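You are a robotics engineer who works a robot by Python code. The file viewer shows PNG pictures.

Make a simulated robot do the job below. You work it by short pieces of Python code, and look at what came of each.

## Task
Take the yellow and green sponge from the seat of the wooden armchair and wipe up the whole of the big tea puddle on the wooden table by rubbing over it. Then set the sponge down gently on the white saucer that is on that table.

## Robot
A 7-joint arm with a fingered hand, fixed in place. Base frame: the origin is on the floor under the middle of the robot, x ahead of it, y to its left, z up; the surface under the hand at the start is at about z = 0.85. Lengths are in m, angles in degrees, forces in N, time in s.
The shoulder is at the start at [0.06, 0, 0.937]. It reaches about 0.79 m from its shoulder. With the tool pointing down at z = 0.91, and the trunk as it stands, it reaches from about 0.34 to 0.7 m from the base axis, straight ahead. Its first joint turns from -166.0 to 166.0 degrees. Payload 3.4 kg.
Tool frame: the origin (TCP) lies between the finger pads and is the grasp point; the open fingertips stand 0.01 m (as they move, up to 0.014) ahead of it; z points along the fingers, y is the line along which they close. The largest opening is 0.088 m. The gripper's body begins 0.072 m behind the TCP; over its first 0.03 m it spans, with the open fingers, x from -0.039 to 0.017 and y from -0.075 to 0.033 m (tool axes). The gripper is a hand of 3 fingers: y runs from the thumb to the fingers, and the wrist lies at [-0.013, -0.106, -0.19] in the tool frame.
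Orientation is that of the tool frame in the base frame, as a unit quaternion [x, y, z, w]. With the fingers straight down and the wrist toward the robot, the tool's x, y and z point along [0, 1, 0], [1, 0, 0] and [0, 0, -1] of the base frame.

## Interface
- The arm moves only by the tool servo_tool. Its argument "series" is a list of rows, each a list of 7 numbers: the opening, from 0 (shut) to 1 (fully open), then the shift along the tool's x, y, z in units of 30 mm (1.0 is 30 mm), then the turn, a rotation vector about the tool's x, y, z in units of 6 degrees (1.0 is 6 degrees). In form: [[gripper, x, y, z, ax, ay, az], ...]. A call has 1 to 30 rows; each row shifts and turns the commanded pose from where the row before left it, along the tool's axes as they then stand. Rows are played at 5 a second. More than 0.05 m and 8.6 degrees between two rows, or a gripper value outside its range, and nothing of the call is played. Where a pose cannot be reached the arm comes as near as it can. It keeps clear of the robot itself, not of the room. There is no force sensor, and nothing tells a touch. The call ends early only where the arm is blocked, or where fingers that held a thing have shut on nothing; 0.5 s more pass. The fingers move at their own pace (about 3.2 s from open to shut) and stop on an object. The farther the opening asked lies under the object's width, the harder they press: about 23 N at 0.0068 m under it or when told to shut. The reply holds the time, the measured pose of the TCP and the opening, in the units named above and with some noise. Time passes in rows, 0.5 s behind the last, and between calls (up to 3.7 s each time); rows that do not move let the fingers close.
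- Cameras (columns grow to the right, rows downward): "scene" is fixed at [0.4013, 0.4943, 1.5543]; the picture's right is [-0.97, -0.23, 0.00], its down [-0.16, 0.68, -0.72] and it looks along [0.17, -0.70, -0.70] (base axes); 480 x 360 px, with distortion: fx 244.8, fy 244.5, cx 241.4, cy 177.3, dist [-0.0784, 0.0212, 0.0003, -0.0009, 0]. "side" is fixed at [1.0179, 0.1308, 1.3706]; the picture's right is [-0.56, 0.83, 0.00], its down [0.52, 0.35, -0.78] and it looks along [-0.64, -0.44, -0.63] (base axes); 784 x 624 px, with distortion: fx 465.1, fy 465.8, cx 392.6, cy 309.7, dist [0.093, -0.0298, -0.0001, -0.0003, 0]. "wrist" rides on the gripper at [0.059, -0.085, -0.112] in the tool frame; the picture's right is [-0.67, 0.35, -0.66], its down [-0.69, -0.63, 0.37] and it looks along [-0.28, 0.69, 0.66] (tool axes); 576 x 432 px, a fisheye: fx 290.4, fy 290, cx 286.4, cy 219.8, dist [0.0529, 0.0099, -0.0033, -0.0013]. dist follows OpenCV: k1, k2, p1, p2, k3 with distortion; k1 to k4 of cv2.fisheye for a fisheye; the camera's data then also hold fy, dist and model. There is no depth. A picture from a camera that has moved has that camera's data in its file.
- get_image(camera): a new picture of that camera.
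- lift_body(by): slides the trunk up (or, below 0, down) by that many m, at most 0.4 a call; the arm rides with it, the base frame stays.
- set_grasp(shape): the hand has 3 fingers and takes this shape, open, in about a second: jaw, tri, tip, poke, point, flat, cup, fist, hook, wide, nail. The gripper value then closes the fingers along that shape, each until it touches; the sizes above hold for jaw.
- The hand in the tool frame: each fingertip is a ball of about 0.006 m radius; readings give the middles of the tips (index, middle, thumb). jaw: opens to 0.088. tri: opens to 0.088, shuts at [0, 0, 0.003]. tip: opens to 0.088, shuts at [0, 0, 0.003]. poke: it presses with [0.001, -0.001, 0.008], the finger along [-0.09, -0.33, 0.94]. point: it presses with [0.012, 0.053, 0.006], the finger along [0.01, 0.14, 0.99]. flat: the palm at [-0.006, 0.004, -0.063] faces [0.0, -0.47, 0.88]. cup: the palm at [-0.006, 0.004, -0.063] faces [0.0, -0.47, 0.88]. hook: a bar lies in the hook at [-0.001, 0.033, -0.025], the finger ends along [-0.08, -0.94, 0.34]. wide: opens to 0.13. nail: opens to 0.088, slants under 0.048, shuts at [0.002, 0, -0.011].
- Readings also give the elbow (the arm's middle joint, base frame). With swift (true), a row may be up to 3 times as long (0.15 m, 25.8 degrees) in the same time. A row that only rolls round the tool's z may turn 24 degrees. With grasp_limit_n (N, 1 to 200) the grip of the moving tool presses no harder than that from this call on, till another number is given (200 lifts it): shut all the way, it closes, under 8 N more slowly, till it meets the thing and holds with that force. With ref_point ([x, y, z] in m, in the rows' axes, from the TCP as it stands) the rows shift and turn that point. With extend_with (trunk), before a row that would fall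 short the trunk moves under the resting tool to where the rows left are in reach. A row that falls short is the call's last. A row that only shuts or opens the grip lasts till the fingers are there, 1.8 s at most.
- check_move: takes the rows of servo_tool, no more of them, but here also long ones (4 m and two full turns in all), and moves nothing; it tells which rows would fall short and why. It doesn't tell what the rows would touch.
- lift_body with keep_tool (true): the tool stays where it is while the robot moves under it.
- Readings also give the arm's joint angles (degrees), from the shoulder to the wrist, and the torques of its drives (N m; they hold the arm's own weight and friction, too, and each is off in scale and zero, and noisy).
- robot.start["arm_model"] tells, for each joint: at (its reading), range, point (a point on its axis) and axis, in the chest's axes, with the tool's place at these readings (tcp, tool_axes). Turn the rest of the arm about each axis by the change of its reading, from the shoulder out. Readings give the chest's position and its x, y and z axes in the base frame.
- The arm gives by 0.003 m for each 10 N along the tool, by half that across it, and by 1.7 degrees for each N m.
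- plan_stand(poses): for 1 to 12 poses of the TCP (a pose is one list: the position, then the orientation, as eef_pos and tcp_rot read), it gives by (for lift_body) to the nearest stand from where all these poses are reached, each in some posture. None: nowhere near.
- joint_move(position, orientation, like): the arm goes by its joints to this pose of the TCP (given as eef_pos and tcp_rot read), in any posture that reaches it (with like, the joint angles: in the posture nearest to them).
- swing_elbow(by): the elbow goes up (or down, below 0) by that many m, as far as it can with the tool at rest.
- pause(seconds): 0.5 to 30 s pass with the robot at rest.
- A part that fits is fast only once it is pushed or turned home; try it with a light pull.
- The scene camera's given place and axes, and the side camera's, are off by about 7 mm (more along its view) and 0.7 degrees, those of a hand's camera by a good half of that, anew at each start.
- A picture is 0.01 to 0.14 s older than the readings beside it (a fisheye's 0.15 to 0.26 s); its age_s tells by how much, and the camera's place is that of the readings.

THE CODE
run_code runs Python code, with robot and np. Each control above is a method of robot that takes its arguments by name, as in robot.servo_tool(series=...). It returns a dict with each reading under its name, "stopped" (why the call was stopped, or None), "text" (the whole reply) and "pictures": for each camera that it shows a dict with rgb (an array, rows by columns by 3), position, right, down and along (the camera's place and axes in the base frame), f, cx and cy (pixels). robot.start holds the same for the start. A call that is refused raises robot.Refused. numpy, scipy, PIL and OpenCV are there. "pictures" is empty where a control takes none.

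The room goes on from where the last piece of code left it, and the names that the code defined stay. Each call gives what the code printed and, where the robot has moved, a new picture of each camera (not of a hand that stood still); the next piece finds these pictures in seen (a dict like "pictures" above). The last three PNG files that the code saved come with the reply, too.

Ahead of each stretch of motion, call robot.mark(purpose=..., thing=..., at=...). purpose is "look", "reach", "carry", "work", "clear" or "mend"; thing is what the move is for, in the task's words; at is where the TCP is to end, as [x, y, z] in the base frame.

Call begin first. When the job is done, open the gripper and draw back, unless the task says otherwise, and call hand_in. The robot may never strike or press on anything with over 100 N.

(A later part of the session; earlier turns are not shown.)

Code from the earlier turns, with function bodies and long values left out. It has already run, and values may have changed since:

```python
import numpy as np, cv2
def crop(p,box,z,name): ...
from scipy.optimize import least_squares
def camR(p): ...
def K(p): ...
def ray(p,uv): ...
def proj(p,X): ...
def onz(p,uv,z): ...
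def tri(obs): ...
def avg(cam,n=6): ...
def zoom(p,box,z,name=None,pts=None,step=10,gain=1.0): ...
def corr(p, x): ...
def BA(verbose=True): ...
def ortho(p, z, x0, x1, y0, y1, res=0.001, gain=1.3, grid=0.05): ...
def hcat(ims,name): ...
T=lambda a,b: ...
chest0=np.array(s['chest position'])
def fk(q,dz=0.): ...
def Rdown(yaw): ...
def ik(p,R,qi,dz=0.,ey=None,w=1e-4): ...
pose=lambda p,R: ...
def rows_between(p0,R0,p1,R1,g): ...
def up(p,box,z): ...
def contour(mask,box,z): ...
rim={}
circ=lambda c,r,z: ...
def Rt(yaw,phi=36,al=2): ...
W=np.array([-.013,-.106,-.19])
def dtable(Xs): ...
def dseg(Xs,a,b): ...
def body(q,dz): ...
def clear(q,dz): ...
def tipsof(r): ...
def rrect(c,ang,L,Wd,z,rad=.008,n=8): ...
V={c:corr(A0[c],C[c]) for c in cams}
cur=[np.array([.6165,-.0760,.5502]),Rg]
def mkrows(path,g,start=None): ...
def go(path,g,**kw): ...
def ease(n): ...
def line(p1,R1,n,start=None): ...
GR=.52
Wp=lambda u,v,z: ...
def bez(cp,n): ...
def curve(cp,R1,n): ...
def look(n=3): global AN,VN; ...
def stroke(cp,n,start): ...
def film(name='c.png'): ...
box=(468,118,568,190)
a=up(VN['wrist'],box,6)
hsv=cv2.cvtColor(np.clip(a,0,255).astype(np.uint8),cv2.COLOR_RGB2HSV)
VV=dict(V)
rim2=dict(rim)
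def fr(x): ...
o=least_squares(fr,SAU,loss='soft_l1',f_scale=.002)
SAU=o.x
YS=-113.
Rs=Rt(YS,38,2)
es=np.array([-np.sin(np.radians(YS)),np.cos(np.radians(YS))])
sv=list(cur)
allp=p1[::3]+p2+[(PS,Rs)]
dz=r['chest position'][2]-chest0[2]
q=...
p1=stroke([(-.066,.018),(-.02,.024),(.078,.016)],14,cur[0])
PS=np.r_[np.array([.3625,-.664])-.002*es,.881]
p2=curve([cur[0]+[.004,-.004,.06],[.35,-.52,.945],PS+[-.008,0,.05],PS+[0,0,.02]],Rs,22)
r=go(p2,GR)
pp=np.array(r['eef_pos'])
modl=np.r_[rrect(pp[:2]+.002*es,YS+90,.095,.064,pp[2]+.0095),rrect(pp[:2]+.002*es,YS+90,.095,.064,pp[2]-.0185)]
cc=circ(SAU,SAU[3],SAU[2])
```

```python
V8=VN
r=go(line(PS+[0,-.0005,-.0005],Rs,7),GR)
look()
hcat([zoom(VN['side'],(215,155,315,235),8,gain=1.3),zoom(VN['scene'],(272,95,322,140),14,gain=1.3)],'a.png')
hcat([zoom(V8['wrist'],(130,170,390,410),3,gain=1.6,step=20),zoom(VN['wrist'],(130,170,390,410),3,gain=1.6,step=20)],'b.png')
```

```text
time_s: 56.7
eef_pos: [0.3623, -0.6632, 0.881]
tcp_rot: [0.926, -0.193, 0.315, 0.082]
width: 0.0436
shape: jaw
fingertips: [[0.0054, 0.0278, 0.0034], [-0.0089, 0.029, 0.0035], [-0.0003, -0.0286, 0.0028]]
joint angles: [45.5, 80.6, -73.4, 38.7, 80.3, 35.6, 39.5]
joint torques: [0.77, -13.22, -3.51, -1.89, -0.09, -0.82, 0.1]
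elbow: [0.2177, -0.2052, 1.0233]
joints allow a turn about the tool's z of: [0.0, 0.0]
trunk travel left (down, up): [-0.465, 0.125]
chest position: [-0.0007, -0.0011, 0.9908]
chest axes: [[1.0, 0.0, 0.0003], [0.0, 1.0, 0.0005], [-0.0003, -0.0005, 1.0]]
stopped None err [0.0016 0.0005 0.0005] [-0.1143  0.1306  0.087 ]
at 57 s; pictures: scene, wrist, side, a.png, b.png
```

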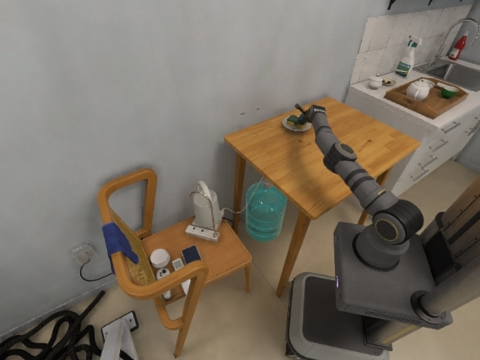

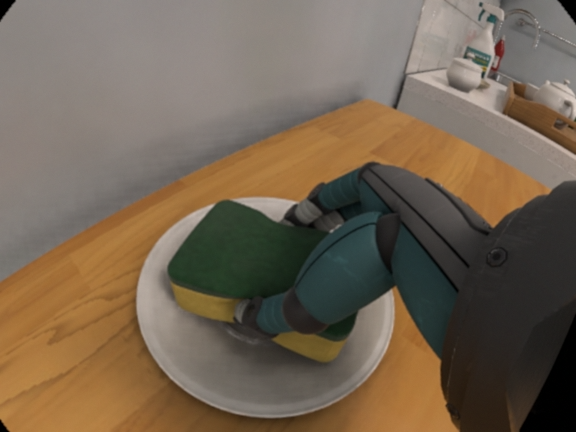

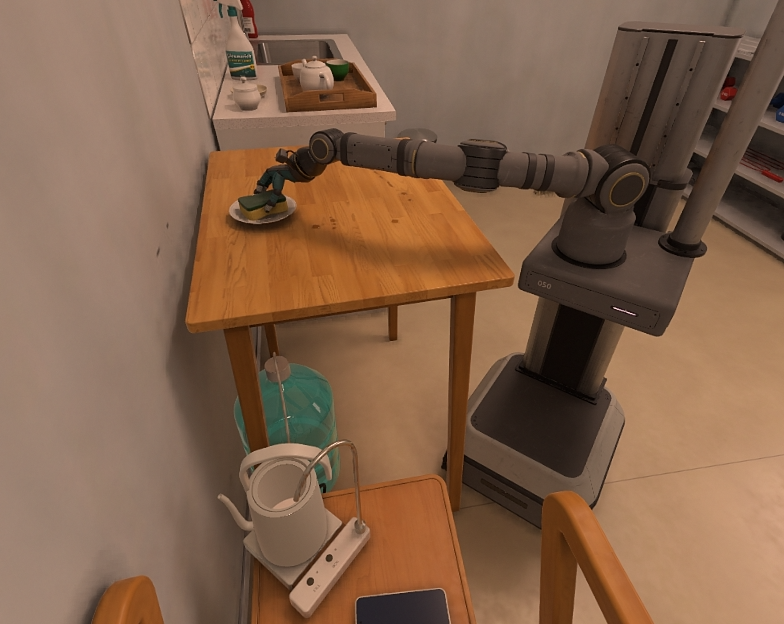

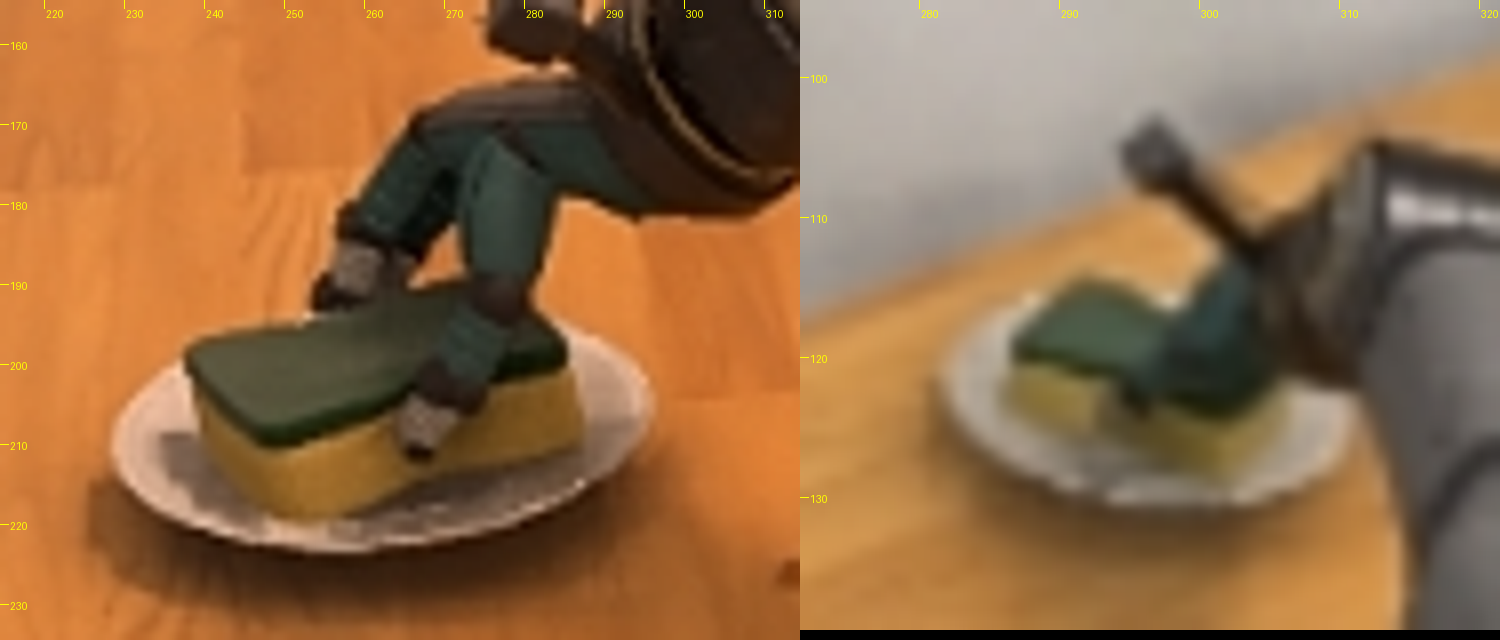

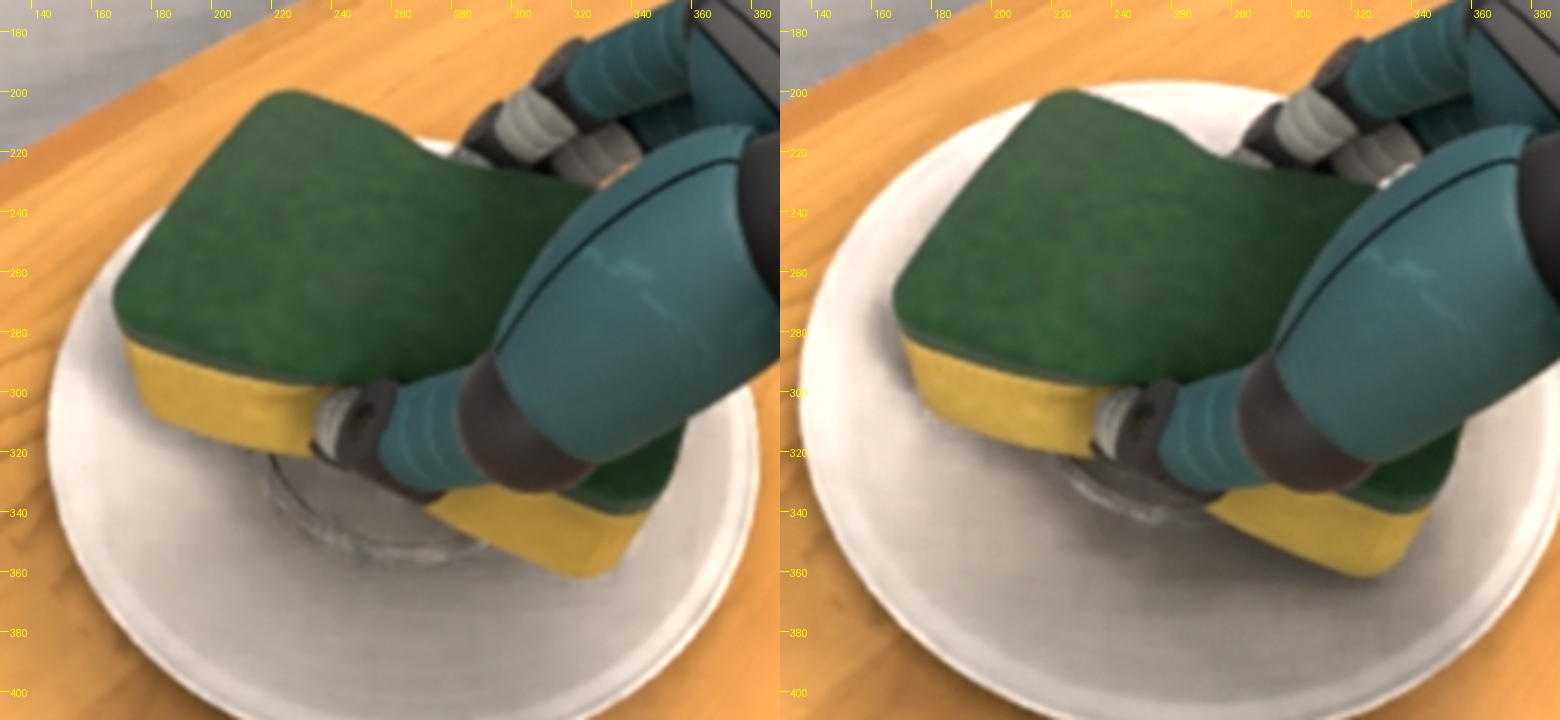

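```python
pz=cur[0]-[0,0,.0015]
robot.mark(purpose='clear',thing='yellow and green sponge',at=[.315,-.565,1.0])
r=go([(pz+[0,0,.0007],Rs)]+[(pz,Rs)]*5,[GR,GR,.62,.72,.82,.94])
look()
hcat([zoom(VN['side'],(215,155,315,235),8,gain=1.3),zoom(VN['wrist'],(130,170,400,420),3,gain=1.4,step=20)],'a.png')
```

```text
time_s: 59.4
eef_pos: [0.3622, -0.6628, 0.8803]
tcp_rot: [0.926, -0.193, 0.315, 0.082]
width: 0.0792
shape: jaw
fingertips: [[0.0049, 0.0471, 0.0023], [-0.0085, 0.0469, 0.0033], [-0.0007, -0.0483, 0.0019]]
joint angles: [45.3, 80.5, -73.2, 39.1, 80.5, 35.4, 39.0]
joint torques: [0.21, -13.42, -3.16, -1.48, 0.05, -0.89, 0.09]
elbow: [0.2177, -0.2052, 1.0233]
joints allow a turn about the tool's z of: [0.0, 0.0]
trunk travel left (down, up): [-0.465, 0.125]
chest position: [-0.0007, -0.0011, 0.9908]
chest axes: [[1.0, 0.0, 0.0003], [0.0, 1.0, 0.0005], [-0.0003, -0.0005, 1.0]]
stopped None err [0.0015 0.0009 0.0013] [-0.1143  0.1306  0.087 ]
at 59 s; pictures: scene, wrist, side, b.png, a.png
```

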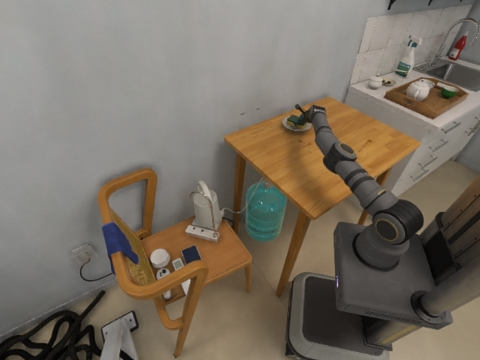

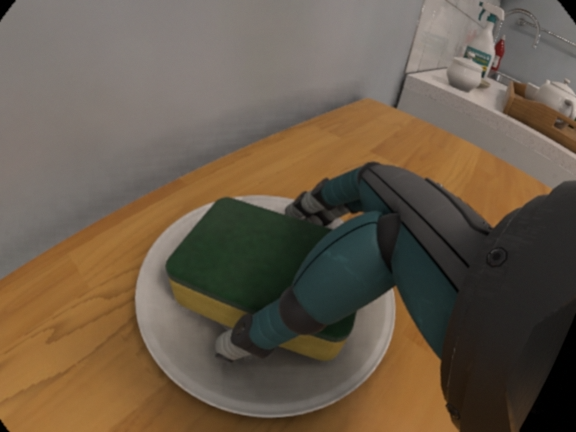

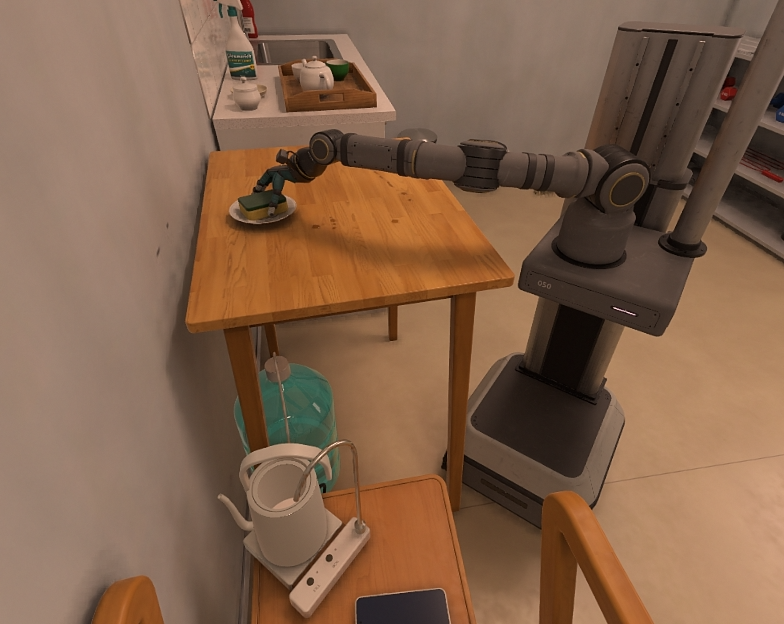

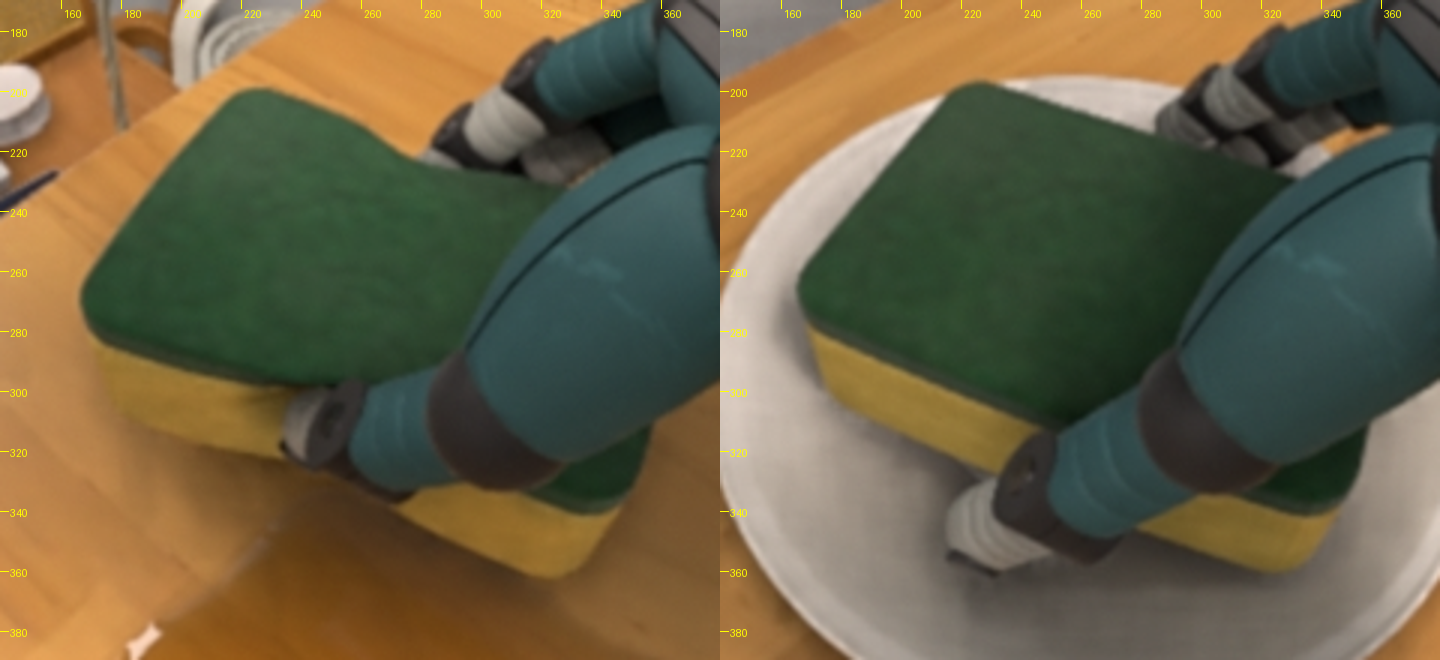

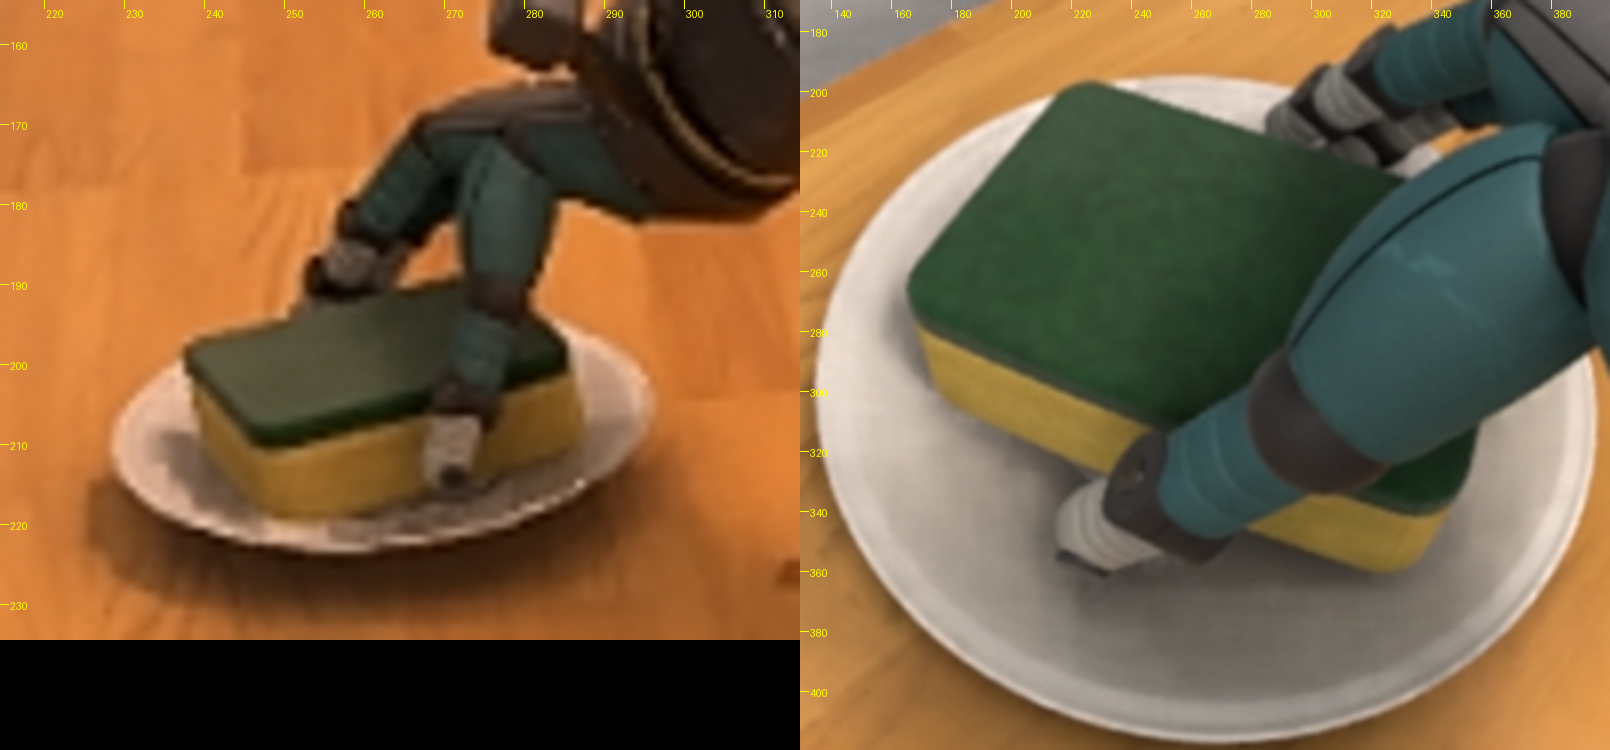

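```python
end=np.array([.315,-.565,1.0])
path=curve([cur[0]+np.r_[-.012*es,.055],cur[0]+[-.02,.025,.095],end],Rs,10)
ck=robot.check_move(series=mkrows(path,1.))['text']; print(ck)
assert 'every row' in ck
robot.mark(purpose='clear',thing='yellow and green sponge',at=end.tolist())
r=go(path,1.)
look(5); film()
hcat([zoom(V['side'],(180,130,520,624),2,gain=1.2,step=50),zoom(VN['side'],(180,130,520,624),2,gain=1.2,step=50)],'a.png')
zoom(VN['side'],(215,160,520,300),5,'b.png',gain=1.2,step=50)
```

```text
every row is in reach
fingertips at the last pose, as now bent (base frame): [[0.302, -0.609, 1.002], [0.292, -0.605, 0.994], [0.337, -0.521, 0.997]]
time_s: 61.8
eef_pos: [0.3157, -0.5652, 0.9993]
tcp_rot: [0.926, -0.193, 0.316, 0.081]
width: 0.0846
shape: jaw
fingertips: [[0.0045, 0.0488, 0.0017], [-0.0088, 0.05, 0.0033], [-0.0002, -0.0505, 0.0008]]
joint angles: [18.1, 55.9, -81.7, 82.5, 81.8, 40.4, 16.4]
joint torques: [-0.01, -9.61, -4.4, -2.46, 0.08, -0.6, 0.1]
elbow: [0.2548, -0.0996, 1.1333]
joints allow a turn about the tool's z of: [50.0, -120.0]
trunk travel left (down, up): [-0.465, 0.125]
chest position: [-0.0007, -0.0008, 0.9907]
chest axes: [[1.0, 0.0, 0.0003], [0.0, 1.0, 0.0002], [-0.0003, -0.0002, 1.0]]
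stopped None err [ 0.0007 -0.0002 -0.0007] [-0.0305  0.0024  0.1324]
at 62 s; pictures: scene, wrist, side, c.png, a.png, b.png
```

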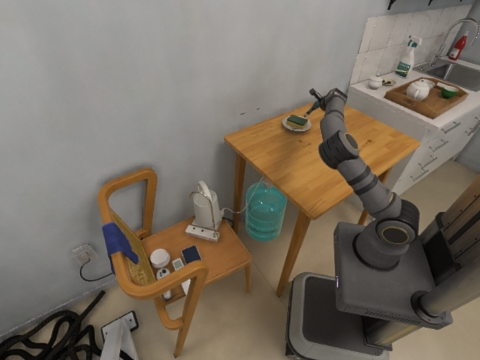

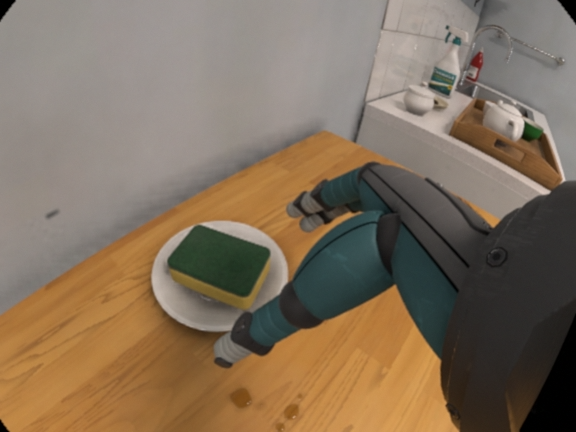

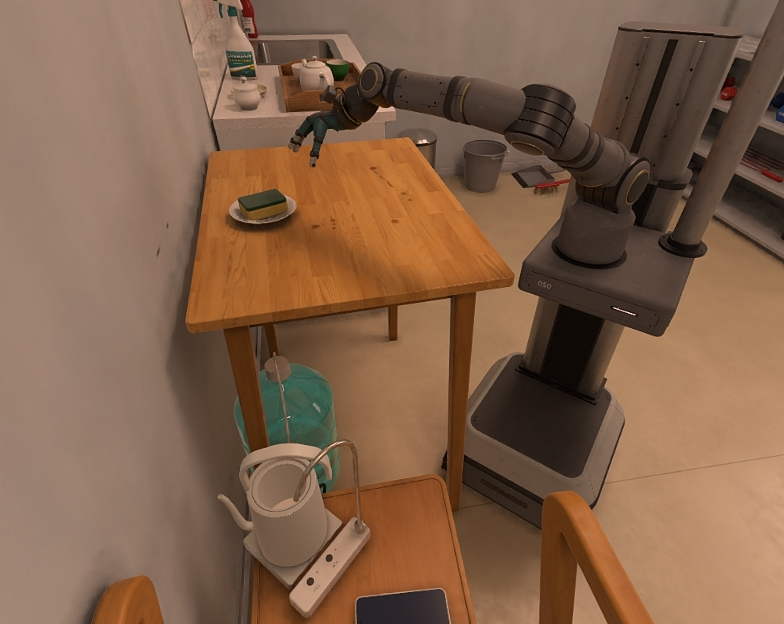

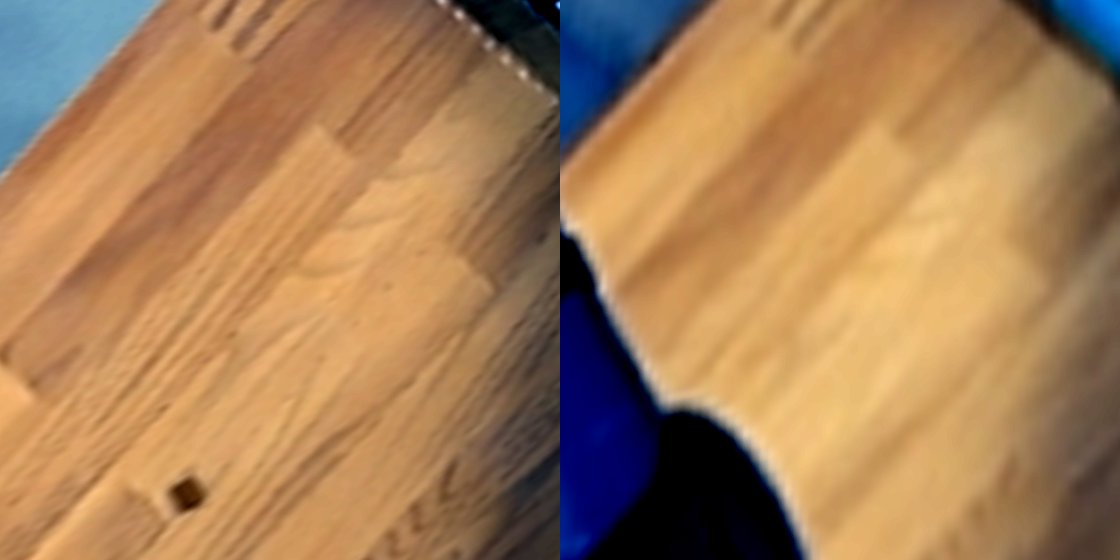

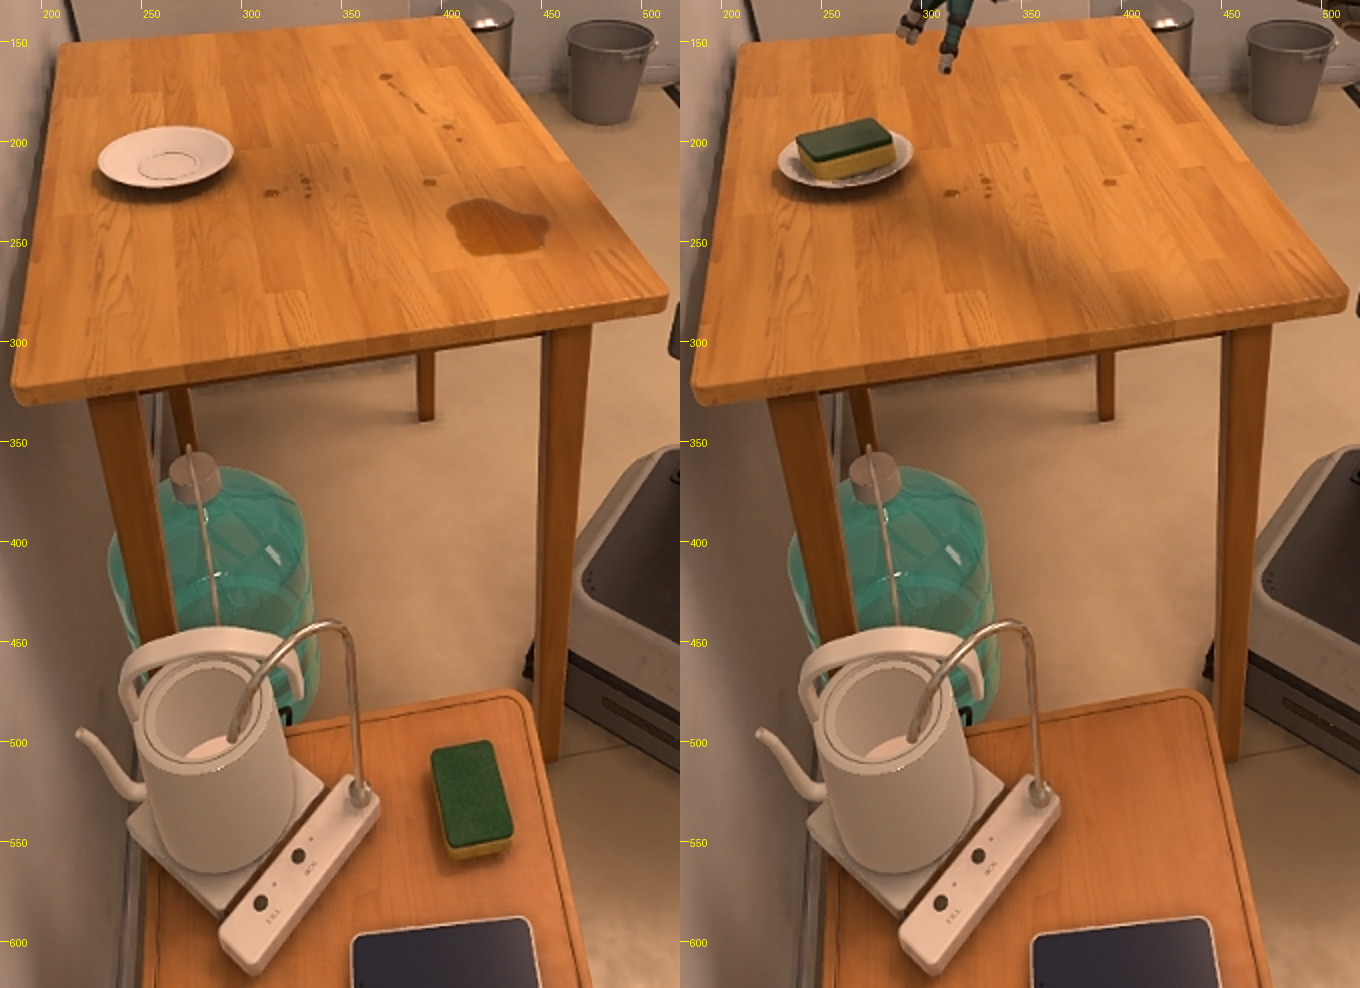

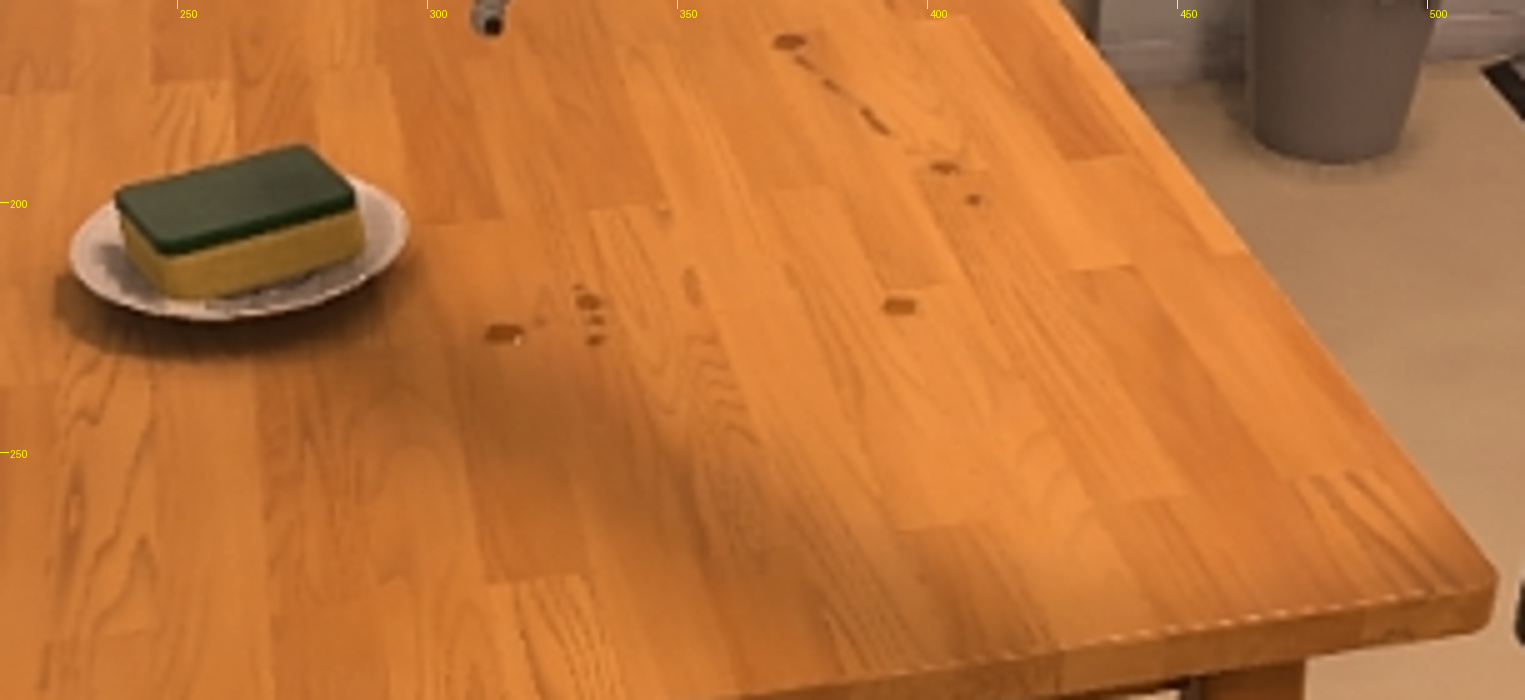

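Request:
hand_in()

```text
Handed in.
```

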